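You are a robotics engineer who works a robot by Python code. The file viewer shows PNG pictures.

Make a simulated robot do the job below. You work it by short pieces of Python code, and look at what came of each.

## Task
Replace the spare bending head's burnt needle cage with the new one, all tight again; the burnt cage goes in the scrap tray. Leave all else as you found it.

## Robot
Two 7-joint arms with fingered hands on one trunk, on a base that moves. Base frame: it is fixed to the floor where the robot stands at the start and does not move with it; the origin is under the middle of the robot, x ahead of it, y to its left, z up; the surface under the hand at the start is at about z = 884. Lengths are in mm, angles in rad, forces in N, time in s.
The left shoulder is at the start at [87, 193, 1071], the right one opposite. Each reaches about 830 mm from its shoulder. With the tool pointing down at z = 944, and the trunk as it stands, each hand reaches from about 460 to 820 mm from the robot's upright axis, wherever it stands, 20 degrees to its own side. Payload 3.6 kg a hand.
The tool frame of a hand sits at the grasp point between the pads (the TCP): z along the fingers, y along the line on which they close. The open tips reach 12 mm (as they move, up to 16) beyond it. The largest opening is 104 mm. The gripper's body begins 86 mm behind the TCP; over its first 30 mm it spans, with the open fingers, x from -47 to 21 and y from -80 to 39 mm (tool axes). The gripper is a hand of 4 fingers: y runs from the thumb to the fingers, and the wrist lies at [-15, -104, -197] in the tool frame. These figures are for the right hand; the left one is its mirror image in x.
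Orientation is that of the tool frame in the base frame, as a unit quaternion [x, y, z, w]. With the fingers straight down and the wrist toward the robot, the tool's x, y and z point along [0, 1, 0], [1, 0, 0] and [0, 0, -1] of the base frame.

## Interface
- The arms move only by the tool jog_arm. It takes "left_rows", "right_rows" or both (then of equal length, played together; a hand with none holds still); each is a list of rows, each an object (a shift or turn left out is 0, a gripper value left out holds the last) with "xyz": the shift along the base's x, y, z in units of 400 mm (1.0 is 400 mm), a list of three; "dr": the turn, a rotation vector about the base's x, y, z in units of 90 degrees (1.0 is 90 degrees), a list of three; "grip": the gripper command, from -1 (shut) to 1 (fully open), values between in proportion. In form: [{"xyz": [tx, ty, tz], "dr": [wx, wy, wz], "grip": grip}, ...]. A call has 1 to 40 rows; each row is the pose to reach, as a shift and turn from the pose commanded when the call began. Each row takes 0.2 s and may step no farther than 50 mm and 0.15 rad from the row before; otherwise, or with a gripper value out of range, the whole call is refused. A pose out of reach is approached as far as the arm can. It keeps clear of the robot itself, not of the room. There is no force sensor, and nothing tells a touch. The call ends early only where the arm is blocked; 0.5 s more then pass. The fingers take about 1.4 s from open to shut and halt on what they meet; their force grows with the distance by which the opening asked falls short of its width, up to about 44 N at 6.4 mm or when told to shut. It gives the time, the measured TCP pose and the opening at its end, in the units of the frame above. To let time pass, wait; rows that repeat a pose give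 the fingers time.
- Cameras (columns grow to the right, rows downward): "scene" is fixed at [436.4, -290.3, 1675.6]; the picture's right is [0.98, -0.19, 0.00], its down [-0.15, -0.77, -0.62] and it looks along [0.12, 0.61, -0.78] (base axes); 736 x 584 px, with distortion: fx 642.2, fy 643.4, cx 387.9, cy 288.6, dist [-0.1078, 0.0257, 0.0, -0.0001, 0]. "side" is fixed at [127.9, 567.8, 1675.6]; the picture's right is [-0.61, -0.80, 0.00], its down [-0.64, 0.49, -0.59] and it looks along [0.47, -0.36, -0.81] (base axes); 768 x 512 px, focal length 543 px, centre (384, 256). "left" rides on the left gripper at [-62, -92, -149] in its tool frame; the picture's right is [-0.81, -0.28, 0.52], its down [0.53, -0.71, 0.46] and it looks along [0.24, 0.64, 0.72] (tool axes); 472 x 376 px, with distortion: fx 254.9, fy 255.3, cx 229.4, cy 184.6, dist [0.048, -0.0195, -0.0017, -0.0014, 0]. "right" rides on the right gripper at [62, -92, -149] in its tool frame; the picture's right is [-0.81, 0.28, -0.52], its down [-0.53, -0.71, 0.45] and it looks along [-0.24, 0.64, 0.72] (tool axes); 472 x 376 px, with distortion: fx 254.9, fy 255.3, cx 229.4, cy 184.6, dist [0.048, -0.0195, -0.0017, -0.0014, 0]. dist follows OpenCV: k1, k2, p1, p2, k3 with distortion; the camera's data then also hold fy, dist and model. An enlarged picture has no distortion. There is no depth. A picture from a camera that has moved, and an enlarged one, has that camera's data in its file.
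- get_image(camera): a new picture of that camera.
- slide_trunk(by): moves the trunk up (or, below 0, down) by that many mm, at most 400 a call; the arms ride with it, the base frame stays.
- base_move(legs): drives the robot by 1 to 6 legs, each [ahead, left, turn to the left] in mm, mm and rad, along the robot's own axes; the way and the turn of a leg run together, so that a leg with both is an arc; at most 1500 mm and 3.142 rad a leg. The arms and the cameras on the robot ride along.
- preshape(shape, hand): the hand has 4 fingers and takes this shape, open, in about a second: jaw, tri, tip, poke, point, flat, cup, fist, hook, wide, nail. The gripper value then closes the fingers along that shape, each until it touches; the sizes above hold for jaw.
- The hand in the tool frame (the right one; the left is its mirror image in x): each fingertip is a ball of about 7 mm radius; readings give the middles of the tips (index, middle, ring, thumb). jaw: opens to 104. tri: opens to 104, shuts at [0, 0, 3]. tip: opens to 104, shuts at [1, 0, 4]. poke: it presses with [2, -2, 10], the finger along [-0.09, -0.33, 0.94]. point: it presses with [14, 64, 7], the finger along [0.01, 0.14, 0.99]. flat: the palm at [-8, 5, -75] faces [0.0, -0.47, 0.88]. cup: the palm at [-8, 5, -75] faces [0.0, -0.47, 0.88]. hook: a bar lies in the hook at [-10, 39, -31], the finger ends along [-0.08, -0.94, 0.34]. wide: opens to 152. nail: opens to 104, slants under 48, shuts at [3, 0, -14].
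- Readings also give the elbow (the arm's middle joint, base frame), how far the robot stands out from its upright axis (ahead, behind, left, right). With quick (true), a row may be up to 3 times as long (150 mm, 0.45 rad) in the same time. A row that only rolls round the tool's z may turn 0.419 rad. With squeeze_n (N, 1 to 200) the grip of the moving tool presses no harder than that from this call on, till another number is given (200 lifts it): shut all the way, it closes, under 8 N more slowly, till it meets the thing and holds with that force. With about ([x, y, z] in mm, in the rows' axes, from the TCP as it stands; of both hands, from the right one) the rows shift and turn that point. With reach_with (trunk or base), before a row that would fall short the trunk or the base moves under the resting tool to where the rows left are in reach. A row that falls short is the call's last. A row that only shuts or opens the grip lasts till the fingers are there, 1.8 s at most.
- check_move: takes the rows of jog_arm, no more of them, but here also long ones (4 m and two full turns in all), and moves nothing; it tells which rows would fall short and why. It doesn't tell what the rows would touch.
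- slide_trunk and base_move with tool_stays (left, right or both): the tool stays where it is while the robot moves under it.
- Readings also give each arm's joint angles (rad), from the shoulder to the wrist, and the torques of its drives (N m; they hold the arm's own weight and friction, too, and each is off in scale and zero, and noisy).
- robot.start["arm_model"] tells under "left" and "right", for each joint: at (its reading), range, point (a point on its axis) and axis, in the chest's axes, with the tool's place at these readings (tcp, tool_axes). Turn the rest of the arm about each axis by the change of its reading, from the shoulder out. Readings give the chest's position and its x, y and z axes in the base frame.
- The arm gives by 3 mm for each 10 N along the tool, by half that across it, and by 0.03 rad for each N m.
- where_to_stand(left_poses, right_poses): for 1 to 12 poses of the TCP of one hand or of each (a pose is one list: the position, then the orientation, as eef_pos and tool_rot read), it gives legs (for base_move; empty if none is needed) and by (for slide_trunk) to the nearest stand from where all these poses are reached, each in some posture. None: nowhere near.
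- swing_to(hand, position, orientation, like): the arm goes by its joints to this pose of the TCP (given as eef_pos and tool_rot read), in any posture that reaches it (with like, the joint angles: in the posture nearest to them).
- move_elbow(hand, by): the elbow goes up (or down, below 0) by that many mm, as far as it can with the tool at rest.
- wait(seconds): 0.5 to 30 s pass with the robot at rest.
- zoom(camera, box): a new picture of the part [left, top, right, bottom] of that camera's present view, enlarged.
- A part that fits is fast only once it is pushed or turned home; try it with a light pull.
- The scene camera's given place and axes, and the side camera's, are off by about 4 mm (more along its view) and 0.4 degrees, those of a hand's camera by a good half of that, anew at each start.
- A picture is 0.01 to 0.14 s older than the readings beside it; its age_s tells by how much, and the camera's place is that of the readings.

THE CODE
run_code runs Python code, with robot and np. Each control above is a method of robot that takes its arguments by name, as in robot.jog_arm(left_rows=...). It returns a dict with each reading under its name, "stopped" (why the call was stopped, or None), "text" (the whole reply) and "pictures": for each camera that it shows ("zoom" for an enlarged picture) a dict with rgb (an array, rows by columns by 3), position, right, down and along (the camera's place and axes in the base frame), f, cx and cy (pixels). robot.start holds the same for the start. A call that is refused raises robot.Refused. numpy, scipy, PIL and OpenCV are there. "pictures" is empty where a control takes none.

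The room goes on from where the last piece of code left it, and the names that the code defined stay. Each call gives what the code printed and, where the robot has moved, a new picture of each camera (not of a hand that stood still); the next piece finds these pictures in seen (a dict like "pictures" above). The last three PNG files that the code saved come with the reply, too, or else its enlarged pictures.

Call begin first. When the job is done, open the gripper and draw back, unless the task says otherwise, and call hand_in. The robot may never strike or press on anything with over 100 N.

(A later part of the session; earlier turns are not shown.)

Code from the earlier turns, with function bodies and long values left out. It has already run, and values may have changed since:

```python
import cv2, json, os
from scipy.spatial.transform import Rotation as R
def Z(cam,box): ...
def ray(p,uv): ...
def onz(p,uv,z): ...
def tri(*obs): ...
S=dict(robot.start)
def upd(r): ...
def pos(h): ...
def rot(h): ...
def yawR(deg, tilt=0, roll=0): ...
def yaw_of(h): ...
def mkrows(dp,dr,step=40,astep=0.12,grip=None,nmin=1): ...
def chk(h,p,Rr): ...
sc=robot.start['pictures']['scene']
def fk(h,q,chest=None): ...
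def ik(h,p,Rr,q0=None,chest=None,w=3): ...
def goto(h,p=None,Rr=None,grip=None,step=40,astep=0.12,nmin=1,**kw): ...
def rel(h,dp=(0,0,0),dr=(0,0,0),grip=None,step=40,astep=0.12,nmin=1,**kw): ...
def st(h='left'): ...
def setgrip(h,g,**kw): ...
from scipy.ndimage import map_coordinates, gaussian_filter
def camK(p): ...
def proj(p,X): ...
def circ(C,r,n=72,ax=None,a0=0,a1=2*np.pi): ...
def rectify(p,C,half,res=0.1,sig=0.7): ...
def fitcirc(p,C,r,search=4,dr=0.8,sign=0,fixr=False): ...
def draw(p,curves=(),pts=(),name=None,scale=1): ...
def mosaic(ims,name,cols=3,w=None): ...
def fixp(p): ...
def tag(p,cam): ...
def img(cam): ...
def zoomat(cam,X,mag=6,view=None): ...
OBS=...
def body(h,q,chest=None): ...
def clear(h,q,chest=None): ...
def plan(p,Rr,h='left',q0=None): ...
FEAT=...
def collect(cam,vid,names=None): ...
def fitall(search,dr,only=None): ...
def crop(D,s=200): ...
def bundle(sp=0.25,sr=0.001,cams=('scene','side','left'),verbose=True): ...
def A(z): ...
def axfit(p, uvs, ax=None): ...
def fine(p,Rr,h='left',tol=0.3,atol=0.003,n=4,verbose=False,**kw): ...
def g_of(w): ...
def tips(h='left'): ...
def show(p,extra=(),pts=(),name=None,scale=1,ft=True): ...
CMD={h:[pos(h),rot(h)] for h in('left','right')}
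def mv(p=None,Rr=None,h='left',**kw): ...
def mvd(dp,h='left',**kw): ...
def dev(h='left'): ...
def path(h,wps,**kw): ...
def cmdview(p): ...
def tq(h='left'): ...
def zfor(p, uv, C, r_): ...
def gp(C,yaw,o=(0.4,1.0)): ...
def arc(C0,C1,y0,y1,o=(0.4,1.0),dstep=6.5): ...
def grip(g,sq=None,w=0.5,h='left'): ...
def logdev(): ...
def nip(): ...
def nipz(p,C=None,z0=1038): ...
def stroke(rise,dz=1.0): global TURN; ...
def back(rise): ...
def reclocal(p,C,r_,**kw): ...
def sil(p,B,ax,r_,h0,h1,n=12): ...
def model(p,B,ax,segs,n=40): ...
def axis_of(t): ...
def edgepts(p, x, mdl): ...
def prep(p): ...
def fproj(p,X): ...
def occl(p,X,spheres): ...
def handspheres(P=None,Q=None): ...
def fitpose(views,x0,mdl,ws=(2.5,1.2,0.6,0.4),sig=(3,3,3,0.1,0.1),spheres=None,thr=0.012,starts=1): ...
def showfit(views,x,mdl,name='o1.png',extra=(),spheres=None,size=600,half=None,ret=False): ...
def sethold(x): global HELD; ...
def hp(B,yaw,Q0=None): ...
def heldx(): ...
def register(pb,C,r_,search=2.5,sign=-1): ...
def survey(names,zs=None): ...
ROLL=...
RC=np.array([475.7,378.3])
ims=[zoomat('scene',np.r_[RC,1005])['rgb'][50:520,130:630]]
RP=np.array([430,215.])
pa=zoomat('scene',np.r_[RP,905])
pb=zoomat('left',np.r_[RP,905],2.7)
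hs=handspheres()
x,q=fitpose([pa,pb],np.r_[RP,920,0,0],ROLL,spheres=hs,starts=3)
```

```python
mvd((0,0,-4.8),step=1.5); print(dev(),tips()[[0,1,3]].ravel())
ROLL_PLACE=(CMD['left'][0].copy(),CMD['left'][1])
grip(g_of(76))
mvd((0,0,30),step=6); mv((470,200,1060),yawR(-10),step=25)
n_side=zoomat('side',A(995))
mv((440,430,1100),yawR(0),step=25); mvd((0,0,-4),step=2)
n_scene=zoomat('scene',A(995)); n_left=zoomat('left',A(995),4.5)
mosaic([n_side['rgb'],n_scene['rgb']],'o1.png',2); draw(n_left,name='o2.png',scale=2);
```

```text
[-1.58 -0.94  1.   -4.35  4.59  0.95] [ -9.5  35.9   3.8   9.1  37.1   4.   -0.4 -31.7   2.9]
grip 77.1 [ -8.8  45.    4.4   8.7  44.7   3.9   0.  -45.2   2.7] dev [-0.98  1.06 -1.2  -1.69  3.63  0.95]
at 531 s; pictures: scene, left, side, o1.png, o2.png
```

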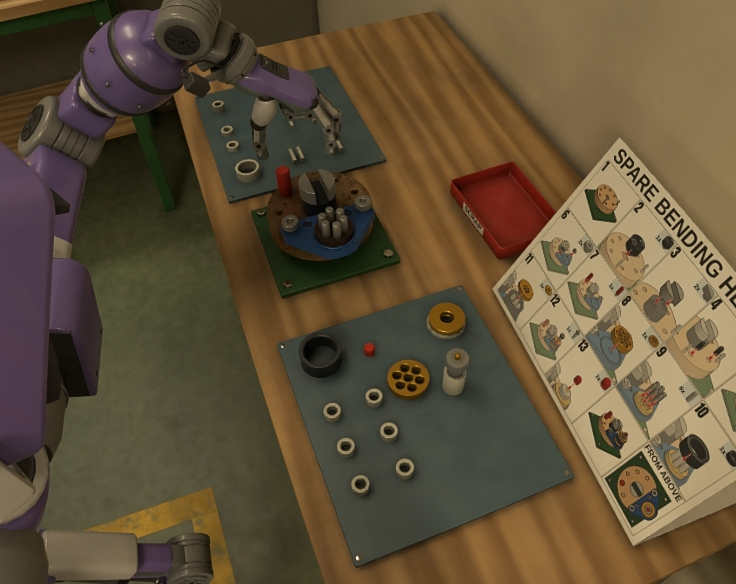

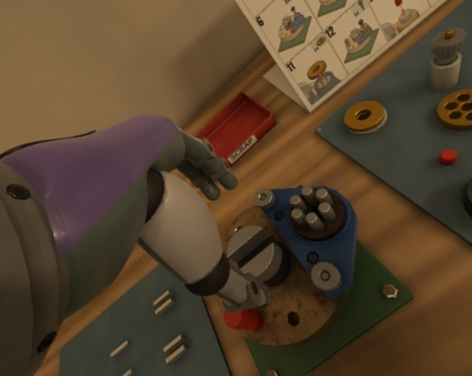

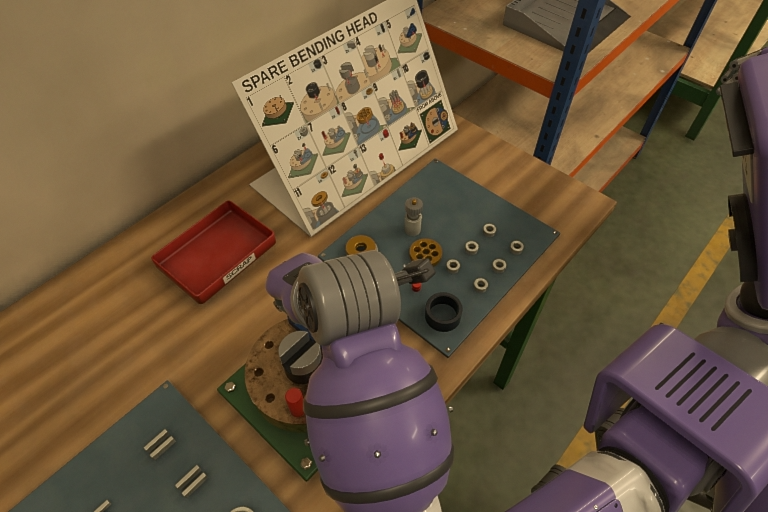

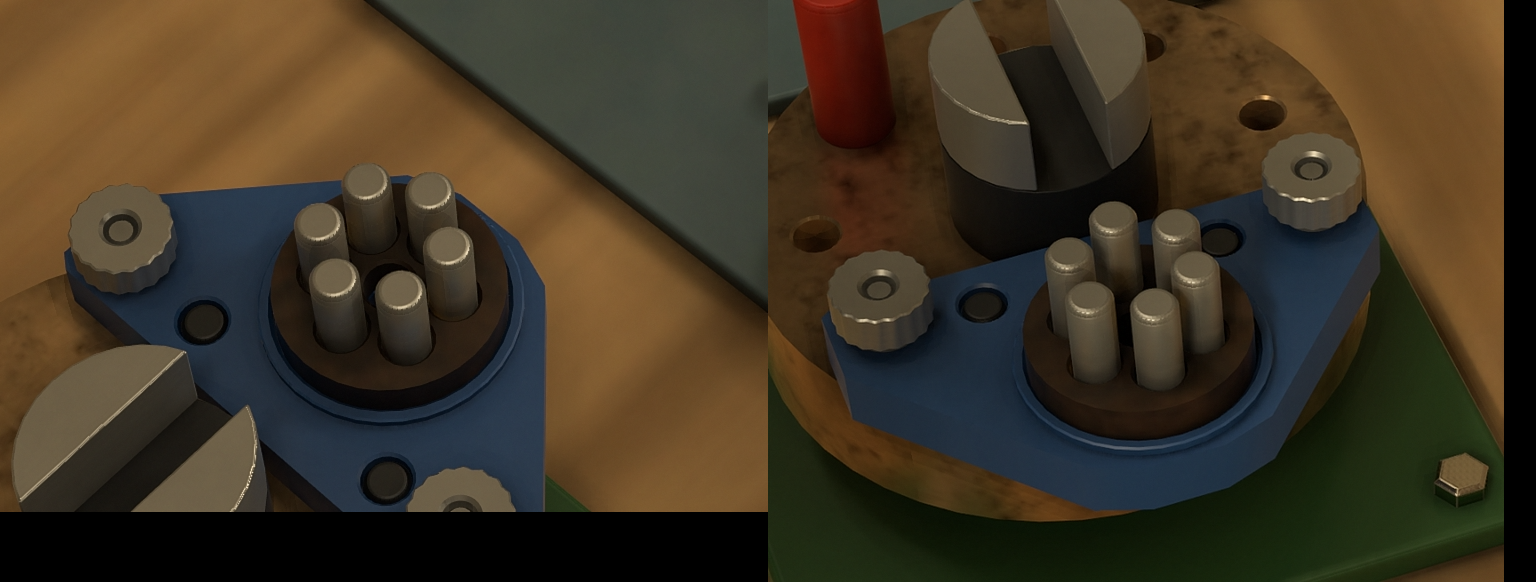

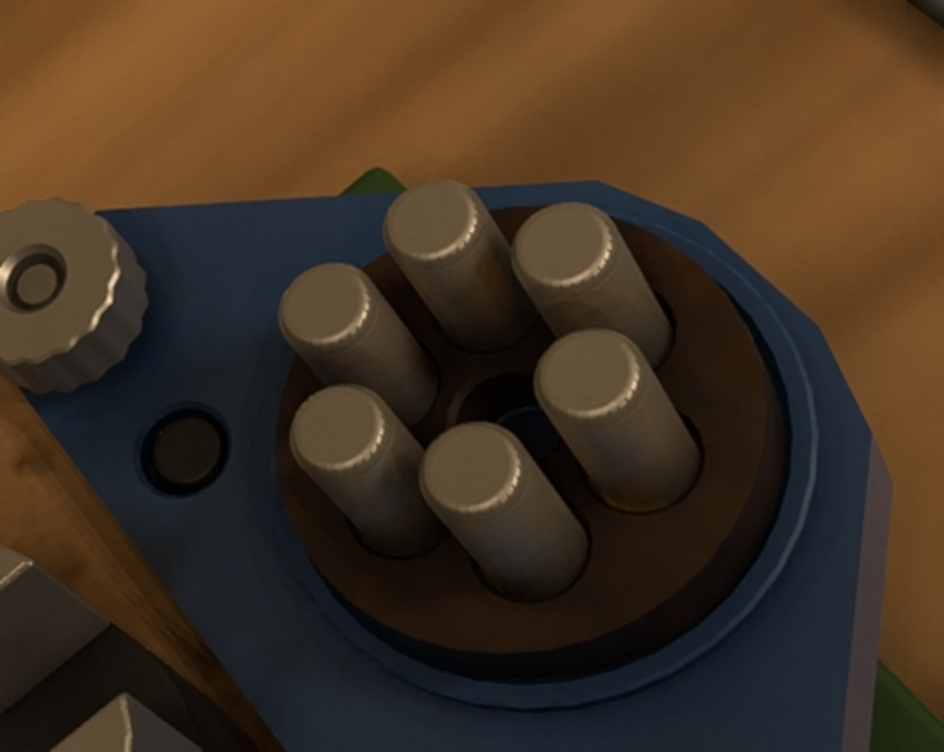

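```python
us=[(345,216),(408,224),(428,265),(386,303),(321,296),(301,252)]
vs=[(365,181),(429,189),(447,243),(399,288),(334,275),(319,220)]
ND=[]
for u in us:
    a_=onz(n_scene,u,1007); v=min(vs,key=lambda v:np.linalg.norm(onz(n_side,v,1007)-a_))
    X,e=tri((n_scene,u),(n_side,v)); ND.append(X); print(X,e)
NEED=[('c',4.6,0,'all',20),('c',5.9,-1.5,'far',10),('s',5.95,-3,-20,10)]
NDX=[]
for X in ND:
    x,q=fitpose([n_scene,n_side],np.r_[X,0,0],NEED,ws=(1,0.6,0.4),sig=(1,1,1,0.04,0.04)); NDX.append(x); print(x,q)
cc=np.mean(NDX,0)[:2]; print('centre',cc,[ (round(float(np.hypot(*(x[:2]-cc))),1),round(float(np.degrees(np.arctan2(*(x[:2]-cc)[::-1]))),1)) for x in NDX])
for p in(n_scene,n_side): print('cage',reclocal(p,np.r_[cc,983],29.1,search=2.5,dr=0.2,sign=0),'rim',reclocal(p,np.r_[cc,972.8],32.7,search=2.5,dr=0.2,sign=0))
ims=[draw(p,[edgepts(p,x,NEED)[0] for x in NDX]+[circ(np.r_[cc,983],29.1)],scale=2)[250:950,450:1150] for p in(n_scene,n_side)]
mosaic(ims,'o1.png',2)
```

```text
[ 474.42  394.09 1007.02] [0.1, 0.1]
[ 489.29  388.43 1006.85] [0.01, 0.01]
[ 491.89  373.47 1006.67] [0.19, 0.19]
[ 480.18  362.54 1006.99] [0.09, 0.09]
[ 465.08  367.82 1007.18] [0.21, 0.21]
[ 462.16  383.86 1006.95] [0.14, 0.14]
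[ 474.21  394.46 1007.44   -0.     -0.  ] [(47, 50), (43, 50)]
[ 489.1   388.82 1007.38    0.01   -0.01] [(42, 50), (40, 50)]
[ 491.63  373.24 1007.43    0.     -0.01] [(44, 50), (45, 50)]
[ 480.1   362.72 1007.41    0.01    0.  ] [(45, 50), (42, 50)]
[ 464.92  368.04 1007.31    0.01   -0.  ] [(44, 50), (40, 50)]
[ 461.89  383.97 1007.45    0.01   -0.01] [(41, 50), (40, 50)]
centre [476.98 378.54] [(16.2, 99.9), (15.9, 40.3), (15.6, -19.9), (16.1, -78.8), (16.0, -139.0), (16.0, 160.2)]
cage (array([476.74, 378.53, 983.  ]), 28.9, 0.69) rim (array([477.18, 379.06, 972.8 ]), 32.91, 0.53)
cage (array([476.77, 378.71, 983.  ]), 28.93, 0.72) rim (array([477.19, 378.53, 972.8 ]), 32.67, 0.54)
at 531 s; pictures: o1.png
```

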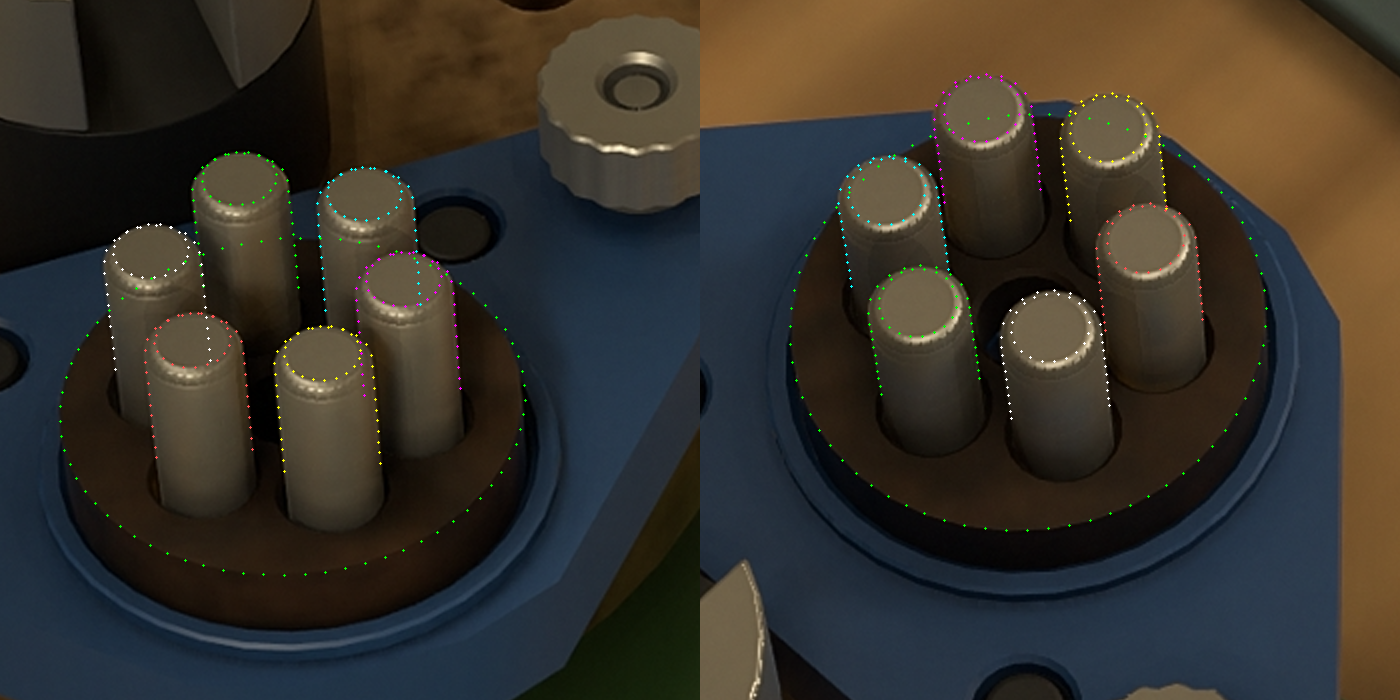

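```python
OLDC=np.array([476.8,378.6]); SEAT=np.array([477.2,378.7])
NT={'N3':NDX[0],'N1':NDX[1],'N0':NDX[2],'N2':NDX[3],'N4':NDX[4],'N5':NDX[5]}
grip(-0.74,6)
N=NT['N0'][:3]; o_=(0.4,0.5)
path('left',[gp(N+[0,0,50],-20,o_)+(20,),gp(N+[0,0,22],-20,o_)+(6,)]); mv(*gp(N+[0,0,14],-20,o_),step=2); print(dev(),tips()[[0,1,3]].ravel())
def fitshift(p,xs,mdl,spheres=None,w=(2.5,1.2,0.6),sz=0.01):
    # common shift of several known upright parts, seen in one picture
    prep(p); best=None
    class M: pass
    def pts(sh):
        Xs,Ts=zip(*[edgepts(p,np.r_[x[:3]+sh,x[3:]],mdl) for x in xs]); return np.vstack(Xs),np.vstack(Ts)
    X,T=pts(np.zeros(3)); ok=~occl(p,X,spheres); X=X[ok];T=T[ok]
    im=p['_im'].mean(-1); gy,gx=np.gradient(im)
    u,sc_=fproj(p,X);u2,_=fproj(p,X+0.1*T);t=u2-u;t/=np.linalg.norm(t,axis=1)[:,None];n=np.c_[-t[:,1],t[:,0]]
    def score(sh):
        uu,_=fproj(p,X+sh); c=[uu[:,1],uu[:,0]]
        return np.sqrt(np.abs(map_coordinates(gx,c,order=1)*n[:,0]+map_coordinates(gy,c,order=1)*n[:,1])).mean()
    c=np.zeros(3)
    for rad,stp in((3,0.2),(0.3,0.05)):
        g=np.arange(-rad,rad+1e-6,stp); cand=[(score(c+[a,b,0]),a,b) for a in g for b in g]; m=max(cand); c=c+[m[1],m[2],0]
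    return c,m[0]
NTOP=[('c',4.6,0,'all',24),('c',5.9,-1.5,'far',12),('s',5.95,-3,-8,4)]
def look(C,xs,mag=4.5):
    upd(robot.wait(seconds=0.5))
    pa=zoomat('scene',C); pb=cmdview(zoomat('left',C,mag)); hs=handspheres()
    sh,s_=fitshift(pb,xs,NTOP,hs); print('hand is off its command by',-sh,round(s_,3))
    pb['position']=pb['position']-sh; pb['pose_left']=(pb['pose_left'][0]-sh,pb['pose_left'][1]); pa['pose_left']=pb['pose_left']
    return pa,pb,-sh
def tipcircs(p):
    P,q=p['pose_left']; o=camK(p)[3]; return [circ(t,7,36,ax=t-o) for t in [P+R.from_quat(q).apply(t) for t in tips()[[0,1,3]]]]
def view2(pa,pb,xs,C,half=35,name='o1.png',size=700,mdl=None):
    ims=[]
    for p in(pa,pb):
        prep(p); u,sc_=fproj(p,np.array([C])); k=size/2/(half/sc_[0]); M=np.array([[k,0,size/2-u[0,0]*k],[0,k,size/2-u[0,1]*k]])
        o=cv2.warpAffine(np.ascontiguousarray(p['rgb']),M,(size,size),flags=cv2.INTER_CUBIC); o=np.clip(255*(o/255.)**0.75,0,255).astype(np.uint8)
        for cs,col in(([edgepts(p,x,mdl or NTOP)[0] for x in xs],(0,255,0)),(tipcircs(p),(255,0,255))):
            for e in cs:
                for uu in fproj(p,e)[0]: cv2.circle(o,tuple(int(round(z)) for z in M@np.r_[uu,1]),1,col,-1)
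        ims.append(o)
    mosaic(ims,name,2)
pa,pb,e=look(N,list(NT.values())); view2(pa,pb,list(NT.values()),N)
```

```text
grip 12.1 [ -7.8  14.2   4.    8.7  14.7   4.3  -0.2 -14.2   2.9] dev [-0.2   0.3   0.4  -4.24 -1.41  0.  ]
[-0.93  0.87 -0.53 -1.8   6.06 -0.77] [ -7.8  14.2   4.    8.7  14.7   4.3  -0.2 -14.2   2.9]
hand is off its command by [-0.9   0.65 -0.  ] 0.32
at 537 s; pictures: scene, left, side, o1.png
```

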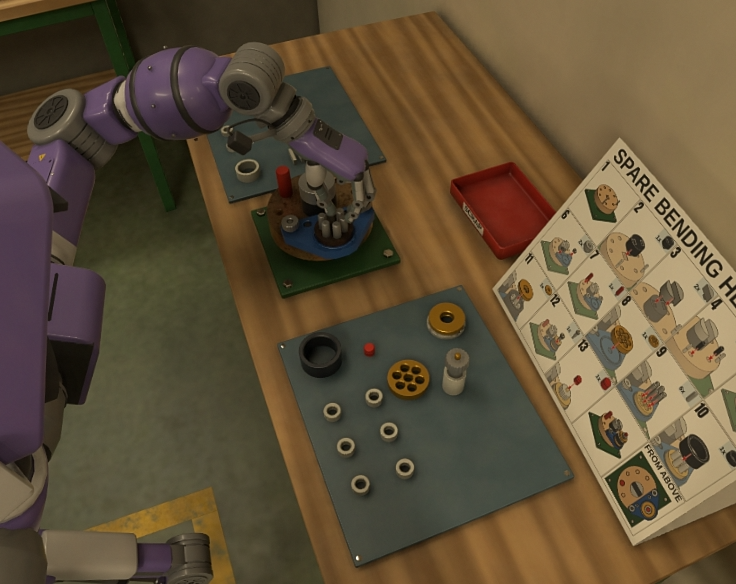

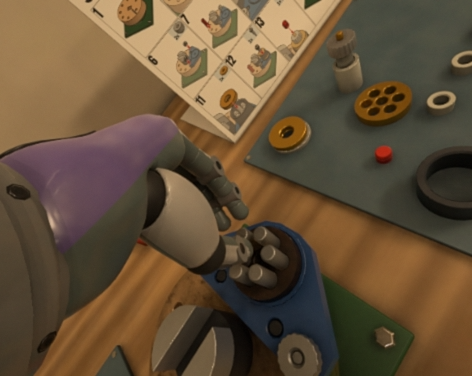

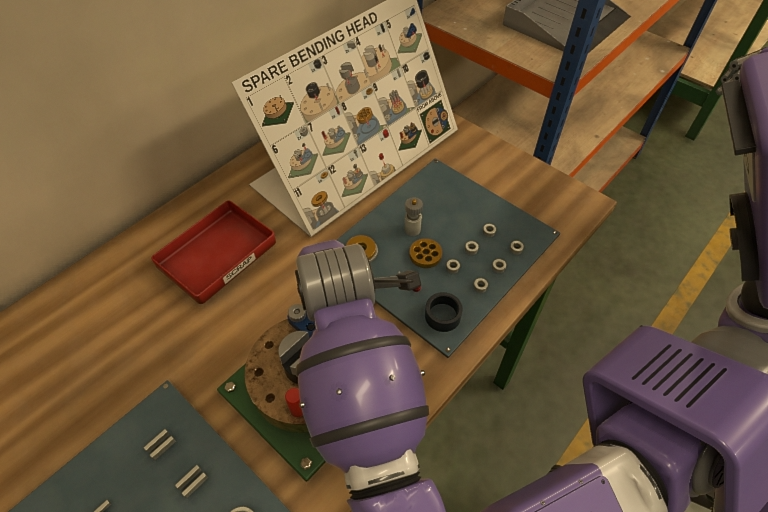

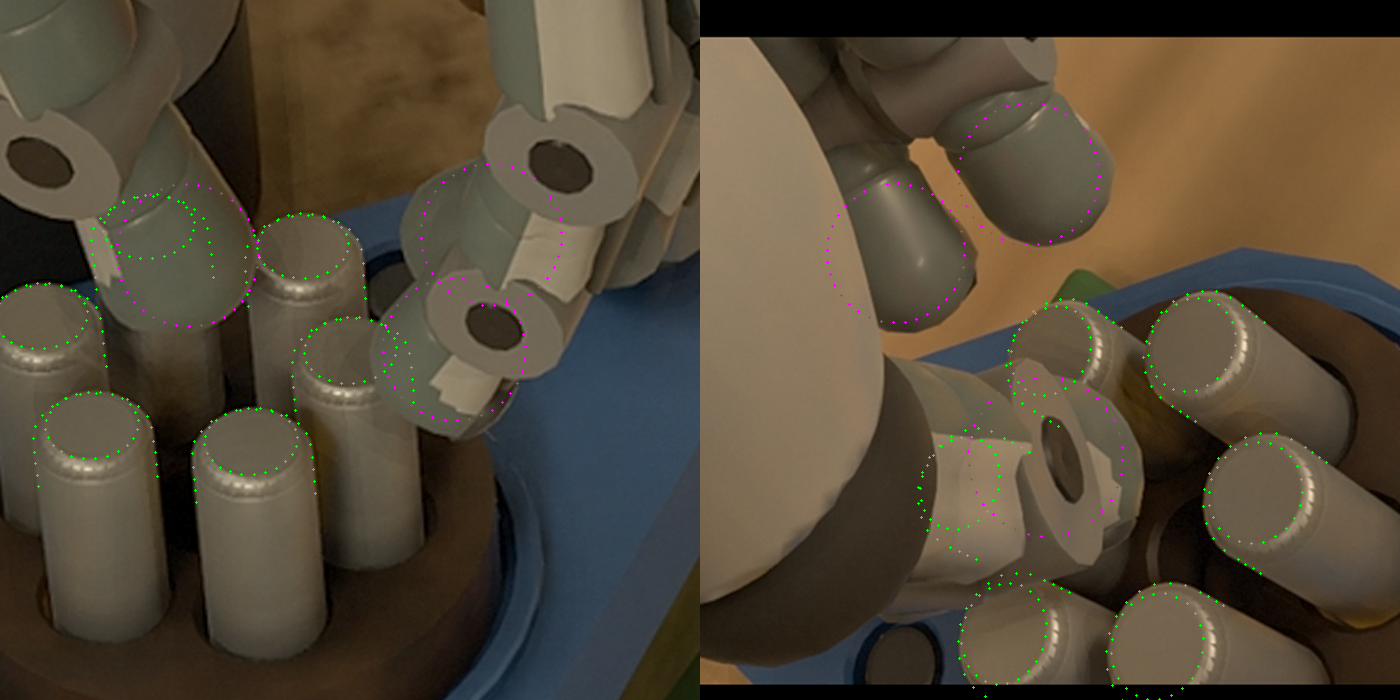

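```python
mvd(np.r_[-e[:2]+yawR(-20).apply([0,0.3,0])[:2],-6],step=2); print(dev())
mvd((0,0,-4),step=1.5); print(dev(),tips()[[0,1,3]].ravel())
mvd((0,0,-4.3),step=1.5); print(dev(),tips()[[0,1,3]].ravel()); print(CMD['left'][0]-N)
pa,pb,e=look(N,list(NT.values())); view2(pa,pb,list(NT.values()),N)
```

```text
[-1.21  0.42 -0.13 -0.16  7.21 -0.77]
[-0.71 -0.28  1.47 -1.8   6.06 -0.77] [ -7.8  14.2   4.    8.7  14.7   4.3  -0.2 -14.2   2.9]
[-0.81 -1.08 -0.63 -1.8   6.06 -0.77] [ -7.8  14.2   4.    8.7  14.7   4.3  -0.2 -14.2   2.9]
[ 0.58 -0.96 -0.3 ]
hand is off its command by [-1.25 -0.45 -0.  ] 0.301
at 541 s; pictures: scene, left, side, o1.png
```

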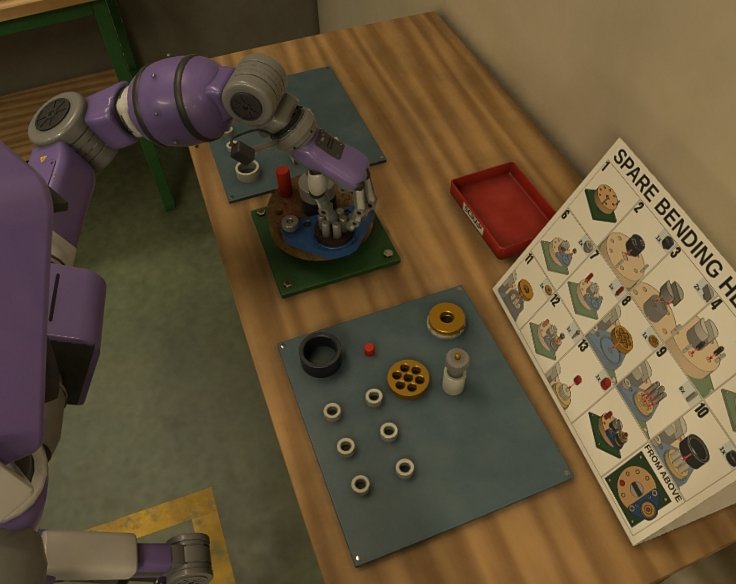

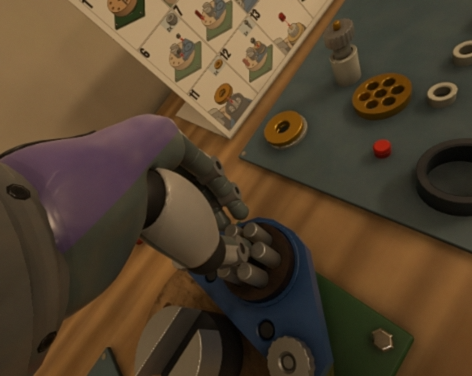

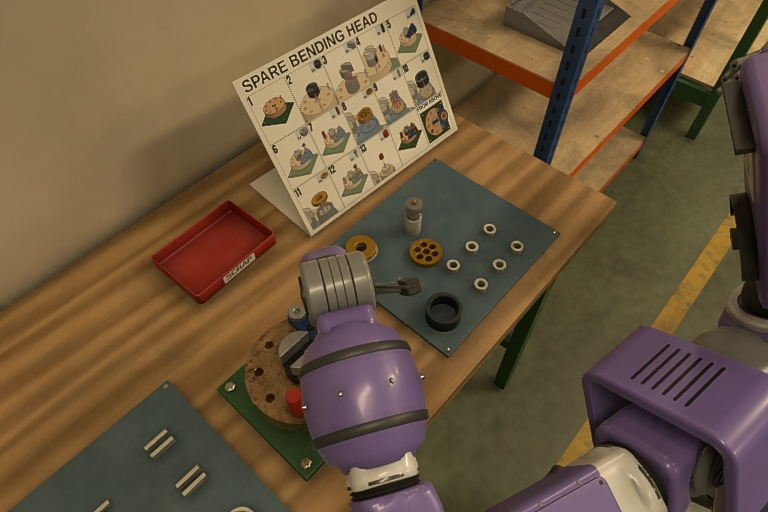

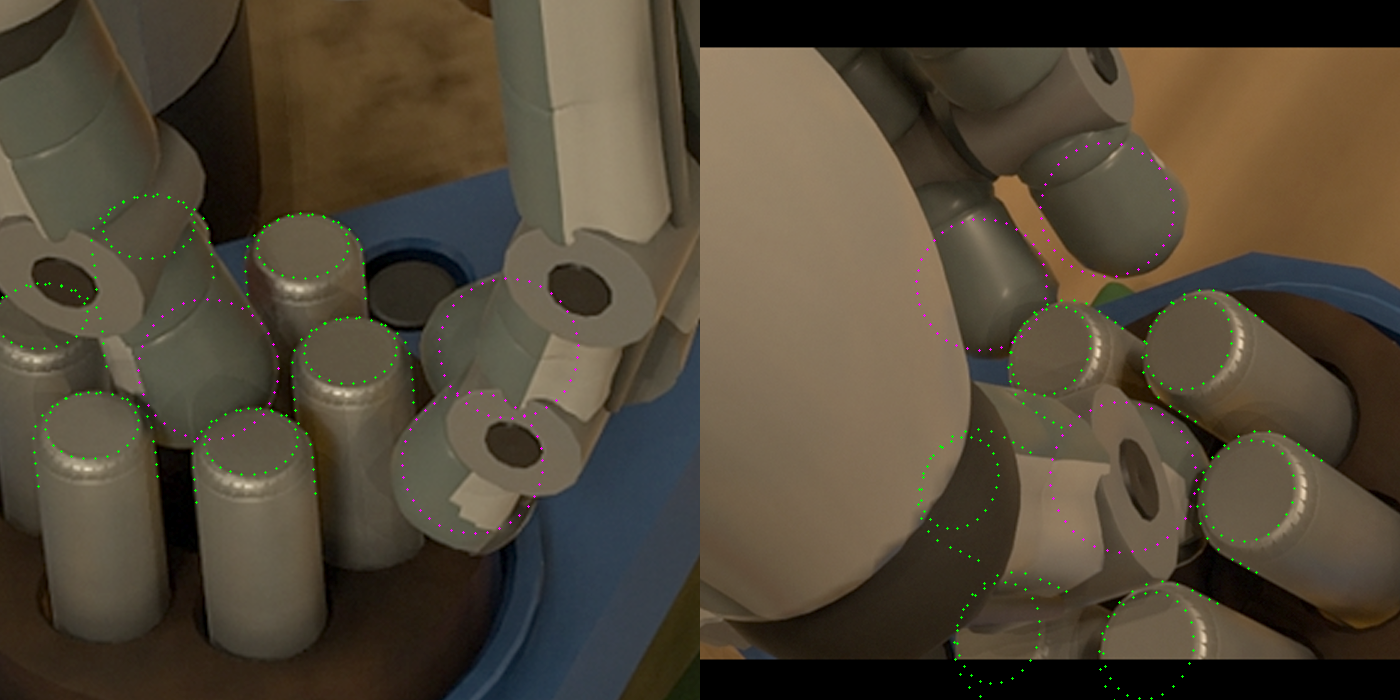

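```python
mvd((0.2,0.8,0))
grip(-1,6,w=1.0)
pa=zoomat('scene',N); pb=cmdview(zoomat('left',N,4.5)); pb['position']=pb['position']+e
view2(pa,pb,list(NT.values()),N)
```

```text
grip 4.2 [ -8.    7.8   4.6   9.6   8.2   3.9  -1.1 -11.1   3.1] dev [ 0.59  0.12 -0.23 -1.8   6.06 -0.77]
at 543 s; pictures: scene, left, side, o1.png
```

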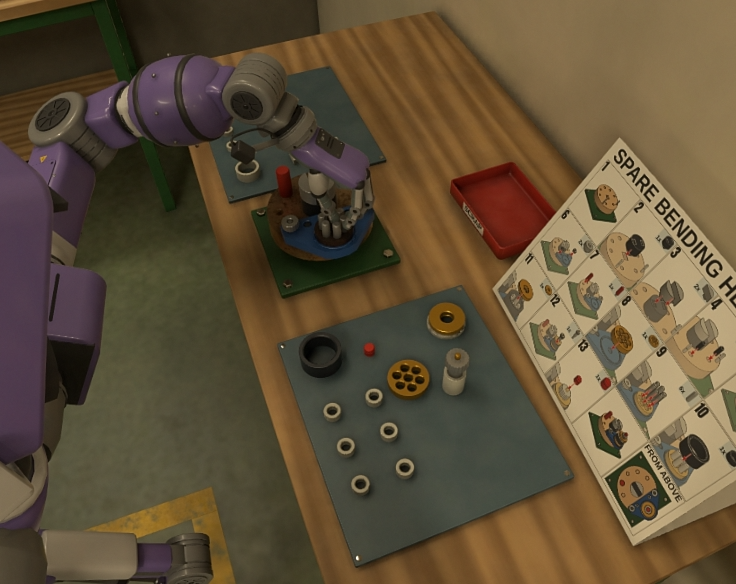

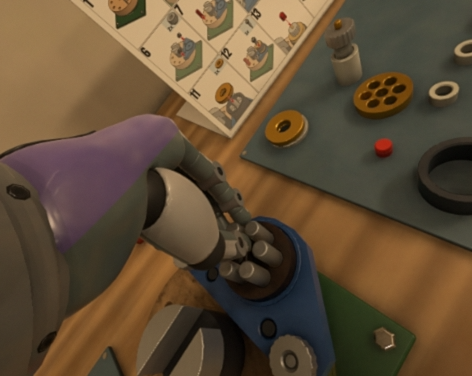

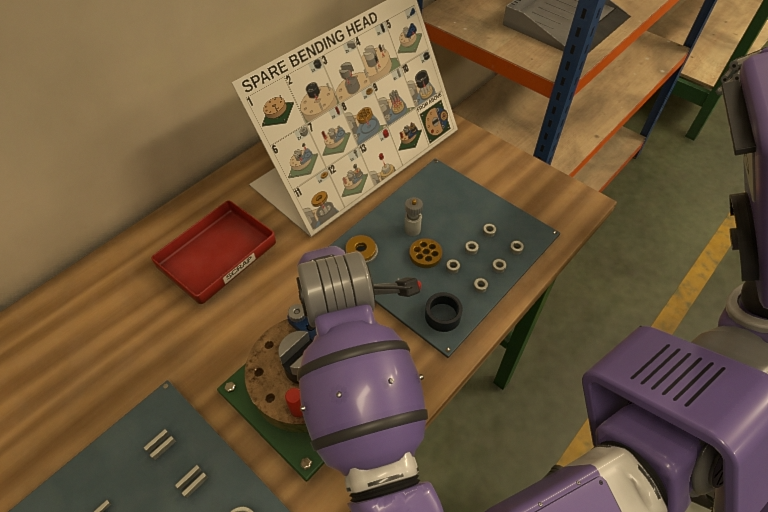

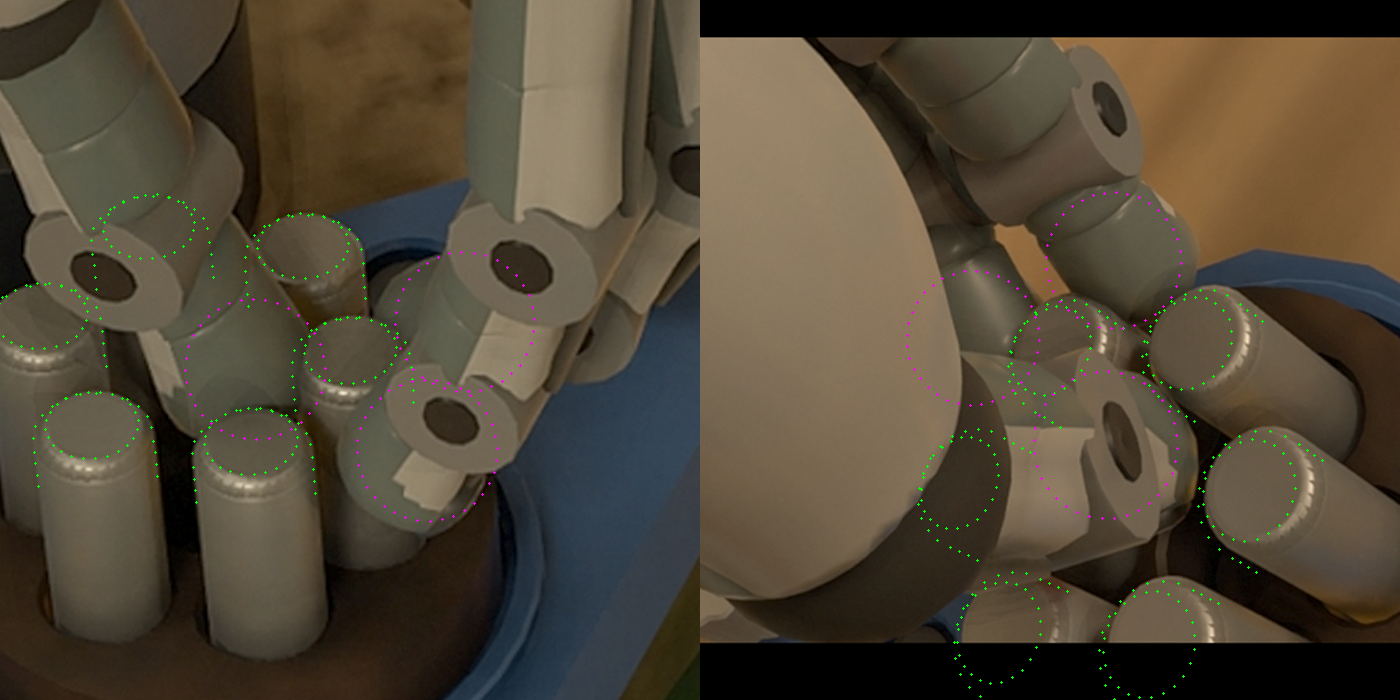

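```python
mvd((0,0,14),step=2); print(dev(),tips()[[0,1,3]].ravel())
mvd((0,0,30),step=5); upd(robot.wait(seconds=0.5)); print(dev(),tips()[[0,1,3]].ravel())
NH={'scene':[('c',4.6,0,'all',20),('c',5.9,-1.5,'far',10),('s',5.95,-3,-33,20),('c',5.6,-35.3,'near',12)],
    'left':[('c',4.6,0,'all',20),('c',5.9,-1.5,'far',10),('s',5.95,-3,-33,20),('c',5.6,-35.3,'near',12)]}
NH['side']=NH['scene']
x0=np.r_[N+[0,0,44],0,0]
pa=zoomat('scene',x0[:3]-[0,0,18]); pb=cmdview(zoomat('left',x0[:3]-[0,0,18],5)); hs=handspheres()
x,q=fitpose([pa,pb],x0,NH,spheres=hs,starts=4); print(x,q,x-x0)
showfit([pa,pb],x,NH,spheres=hs,size=700,half=30)
```

```text
[-0.31  0.62 -0.13 -1.8   6.06 -0.77] [ -8.    7.8   4.6   9.7   8.9   3.5   1.5 -10.8   3.2]
[ 1.29 -1.18  1.07 -1.8   6.06 -0.77] [-9.1  8.7  4.6  9.7  8.9  3.5  0.  -9.2  3.3]
[ 492.49  372.62 1051.27   -0.01   -0.01] [(40, 48), (34, 45)] [ 0.86 -0.61 -0.15 -0.01 -0.01]
at 547 s; pictures: scene, left, side, o1.png
```

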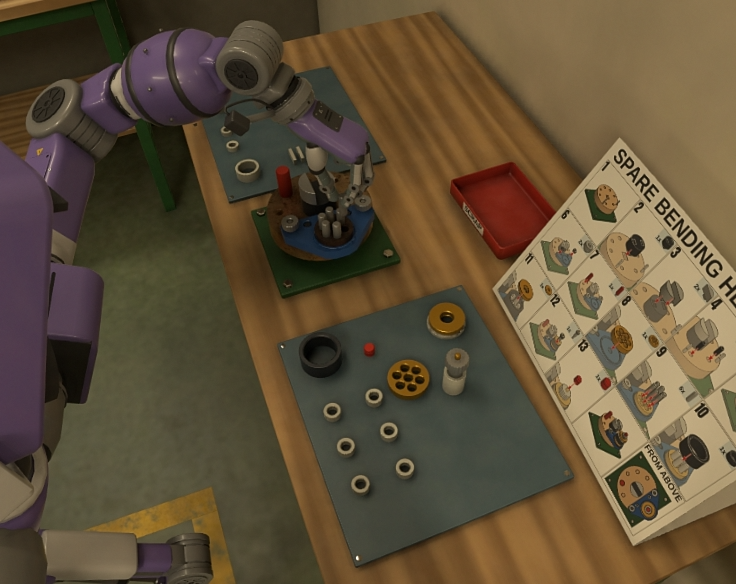

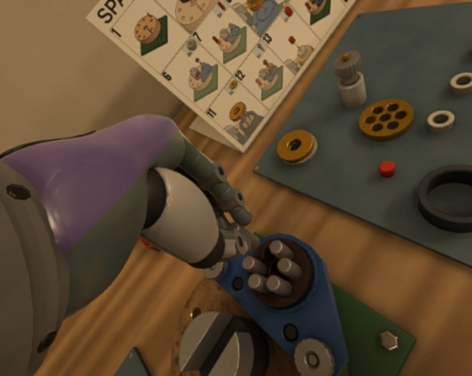

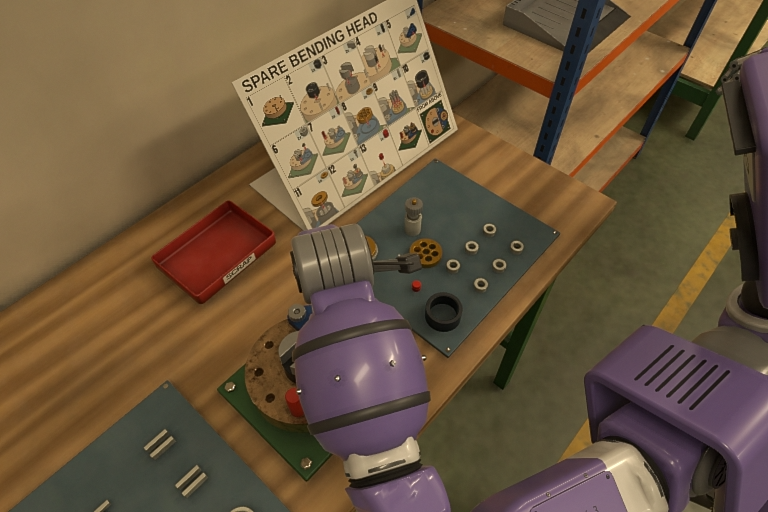

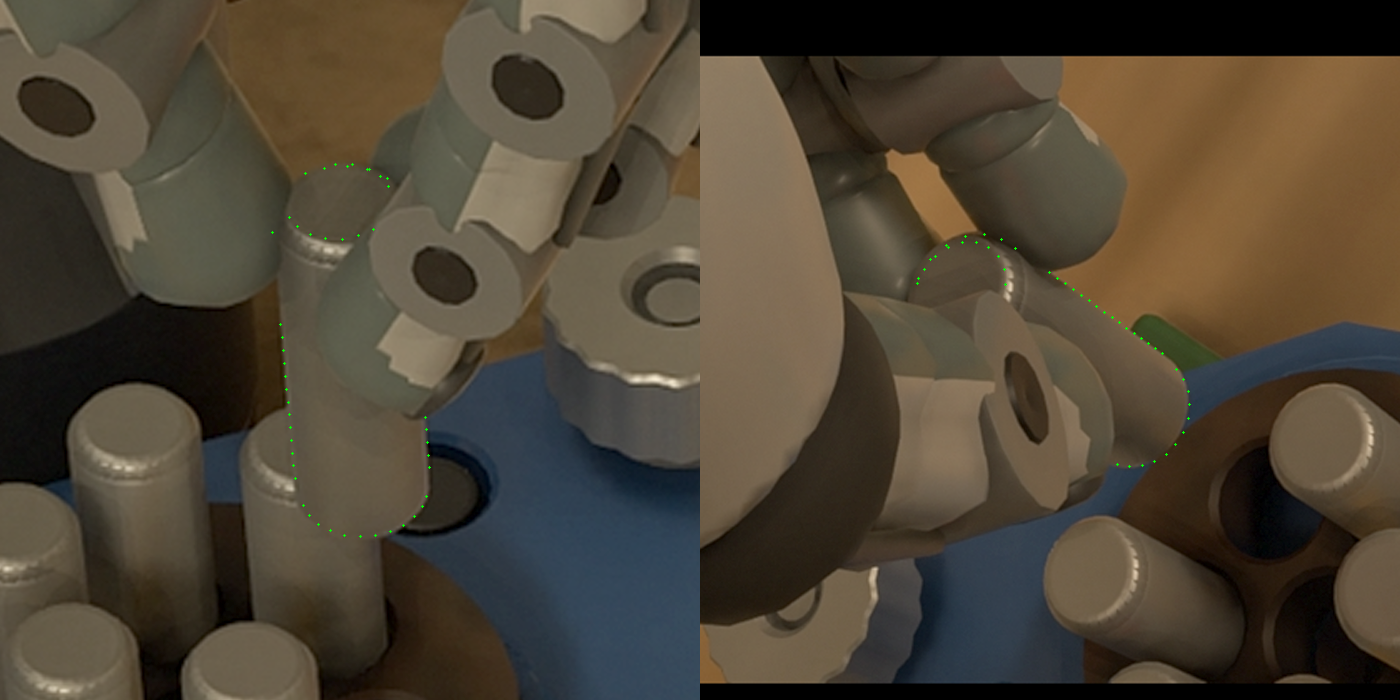

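```python
sethold(x)
HOLD=[('c',11.55,0,'all',48),('c',6.6,-0.8,'near',10)]
def hover_meas(T,regs,mdl,name='o1.png',extra=(),views=None,show_=True):
    upd(robot.wait(seconds=0.5))
    x0=heldx(); C=x0[:3]-[0,0,24]
    pa=zoomat('scene',C); pb=cmdview(zoomat('left',C,4.5)); hs=handspheres()
    ax=axis_of(x0[3:]); hs2=hs+[(x0[:3]-ax*h_,6.8) for h_ in np.arange(3,34,3)]
    sh,s_=fitshift(pb,regs,mdl,hs2); pb['position']=pb['position']-sh
    x,q=fitpose([pa,pb],np.r_[x0[:3]-sh,x0[3:]],NH,spheres=[(c-sh,r_) for c,r_ in hs],starts=3,sig=(1.5,1.5,1.5,0.04,0.04))
    bot=x[:3]-36*axis_of(x[3:]); print('hand off',-sh[:2],round(s_,2),'fit',q,'bottom-target',bot-T,'tilt',np.round(x[3:],3).tolist())
    if show_: showfit([pa,pb],x,NH,spheres=hs,size=600,half=32,extra=extra,name=name)
    return x,bot-T
def to_holder(k,yaw=-30):
    T=FEAT[k][0].copy(); T[2]=900
    z=max(CMD['left'][0][2],1065)
    path('left',[(np.r_[CMD['left'][0][:2],z],None,10),hp(np.r_[T[:2],z],yaw)+(25,),hp(T+[0,0,55],yaw)+(20,)])
    mv(*hp(T+[0,0,44],yaw),step=4); mv(*hp(T+[0,0,40],yaw),step=2); st(); print(dev())
    return T
k='h6'; T=to_holder(k)
x,d_=hover_meas(T,[np.r_[FEAT[k][0],0,0]],HOLD,extra=[circ(FEAT[k][0],11.55),circ(T,6.6)])
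```

```text
held at [-0.4   0.23 -0.15] axis [-0.011, -0.002, -1.0]
left t 553.9 pos [453.9  19.1 941. ] yaw -30.3 zax [-0.015, -0.011, -1.0] w 2.3 q [-0.39  2.49  1.19  2.24  1.33 -0.96  1.2 ]
[ 0.22  1.22  1.15 -2.2   7.88 -4.47]
hand off [-1.05  0.55] 0.45 fit [(40, 46), (38, 45)] bottom-target [-1.09  0.67  4.24] tilt [0.023, -0.008]
at 554 s; pictures: scene, left, side, o1.png
```

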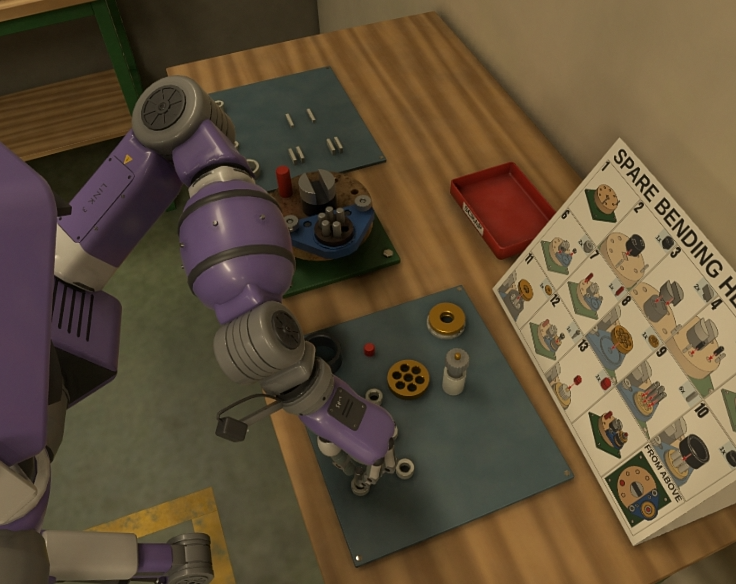

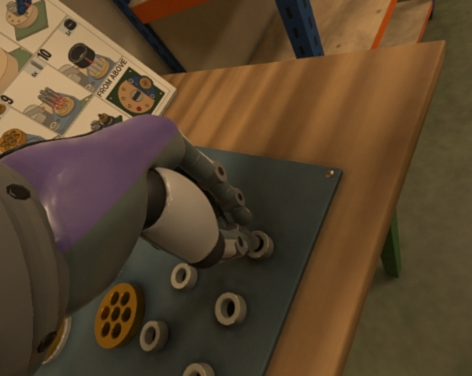

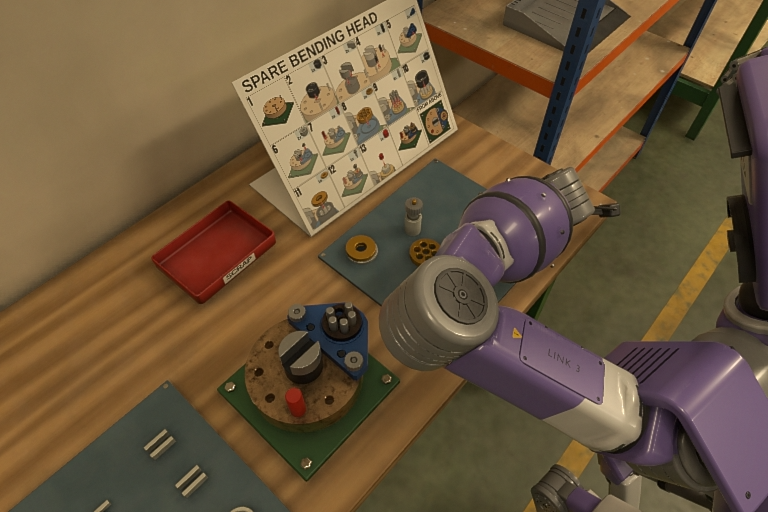

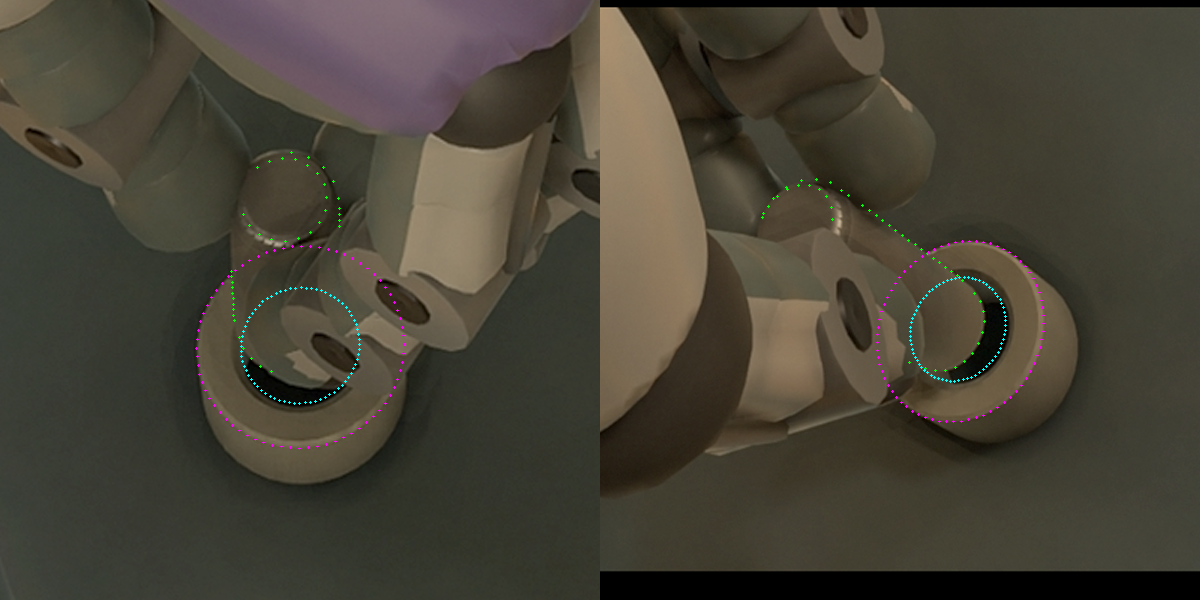

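```python
def descend(total,steps=(4,4,4,4),stepsz=1.3,lim=2.2):
    done=0
    for s_ in steps:
        s_=min(s_,total-done)
        if s_<=0: break
        mvd((0,0,-s_),step=stepsz); done+=s_; d=dev(); print('  down',round(done,1),d[:3],tips()[[0,1,3]].ravel())
        if d[2]>lim: print('RESIST'); return False
    return True
mvd((-d_[0],-d_[1],-1.5),step=1)
x,d_=hover_meas(T,[np.r_[FEAT[k][0],0,0]],HOLD,extra=[circ(FEAT[k][0],11.55),circ(T,6.6)])
if np.hypot(*d_[:2])<0.8:
    mvd((-d_[0]*0.7,-d_[1]*0.7,0))
    ok=descend(d_[2]+11.5)
    x,d_=hover_meas(T,[np.r_[FEAT[k][0],0,0]],HOLD,name='o2.png',extra=[circ(FEAT[k][0],11.55),circ(T,6.6)])
```

```text
hand off [-1.05  0.05] 0.44 fit [(35, 45), (41, 46)] bottom-target [-0.21  0.04  2.91] tilt [0.024, -0.02]
  down 4 [-0.22 -0.58  1.55] [-9.1  8.7  4.6  9.7  8.9  3.5  0.  -9.2  3.3]
  down 8 [-0.32  0.12  0.55] [-9.1  8.7  4.6  9.7  8.9  3.5  0.  -9.2  3.3]
  down 12 [-0.62  0.12  0.25] [-9.1  8.7  4.6  9.7  8.9  3.5  0.  -9.2  3.3]
  down 14.4 [-0.42 -1.18  1.36] [-9.1  8.7  4.6  9.7  8.9  3.5  0.  -9.2  3.3]
hand off [-0.8  -0.55] 0.37 fit [(38, 44), (33, 48)] bottom-target [ -0.3   -0.86 -11.35] tilt [0.036, 0.0]
at 560 s; pictures: scene, left, side, o1.png, o2.png
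```

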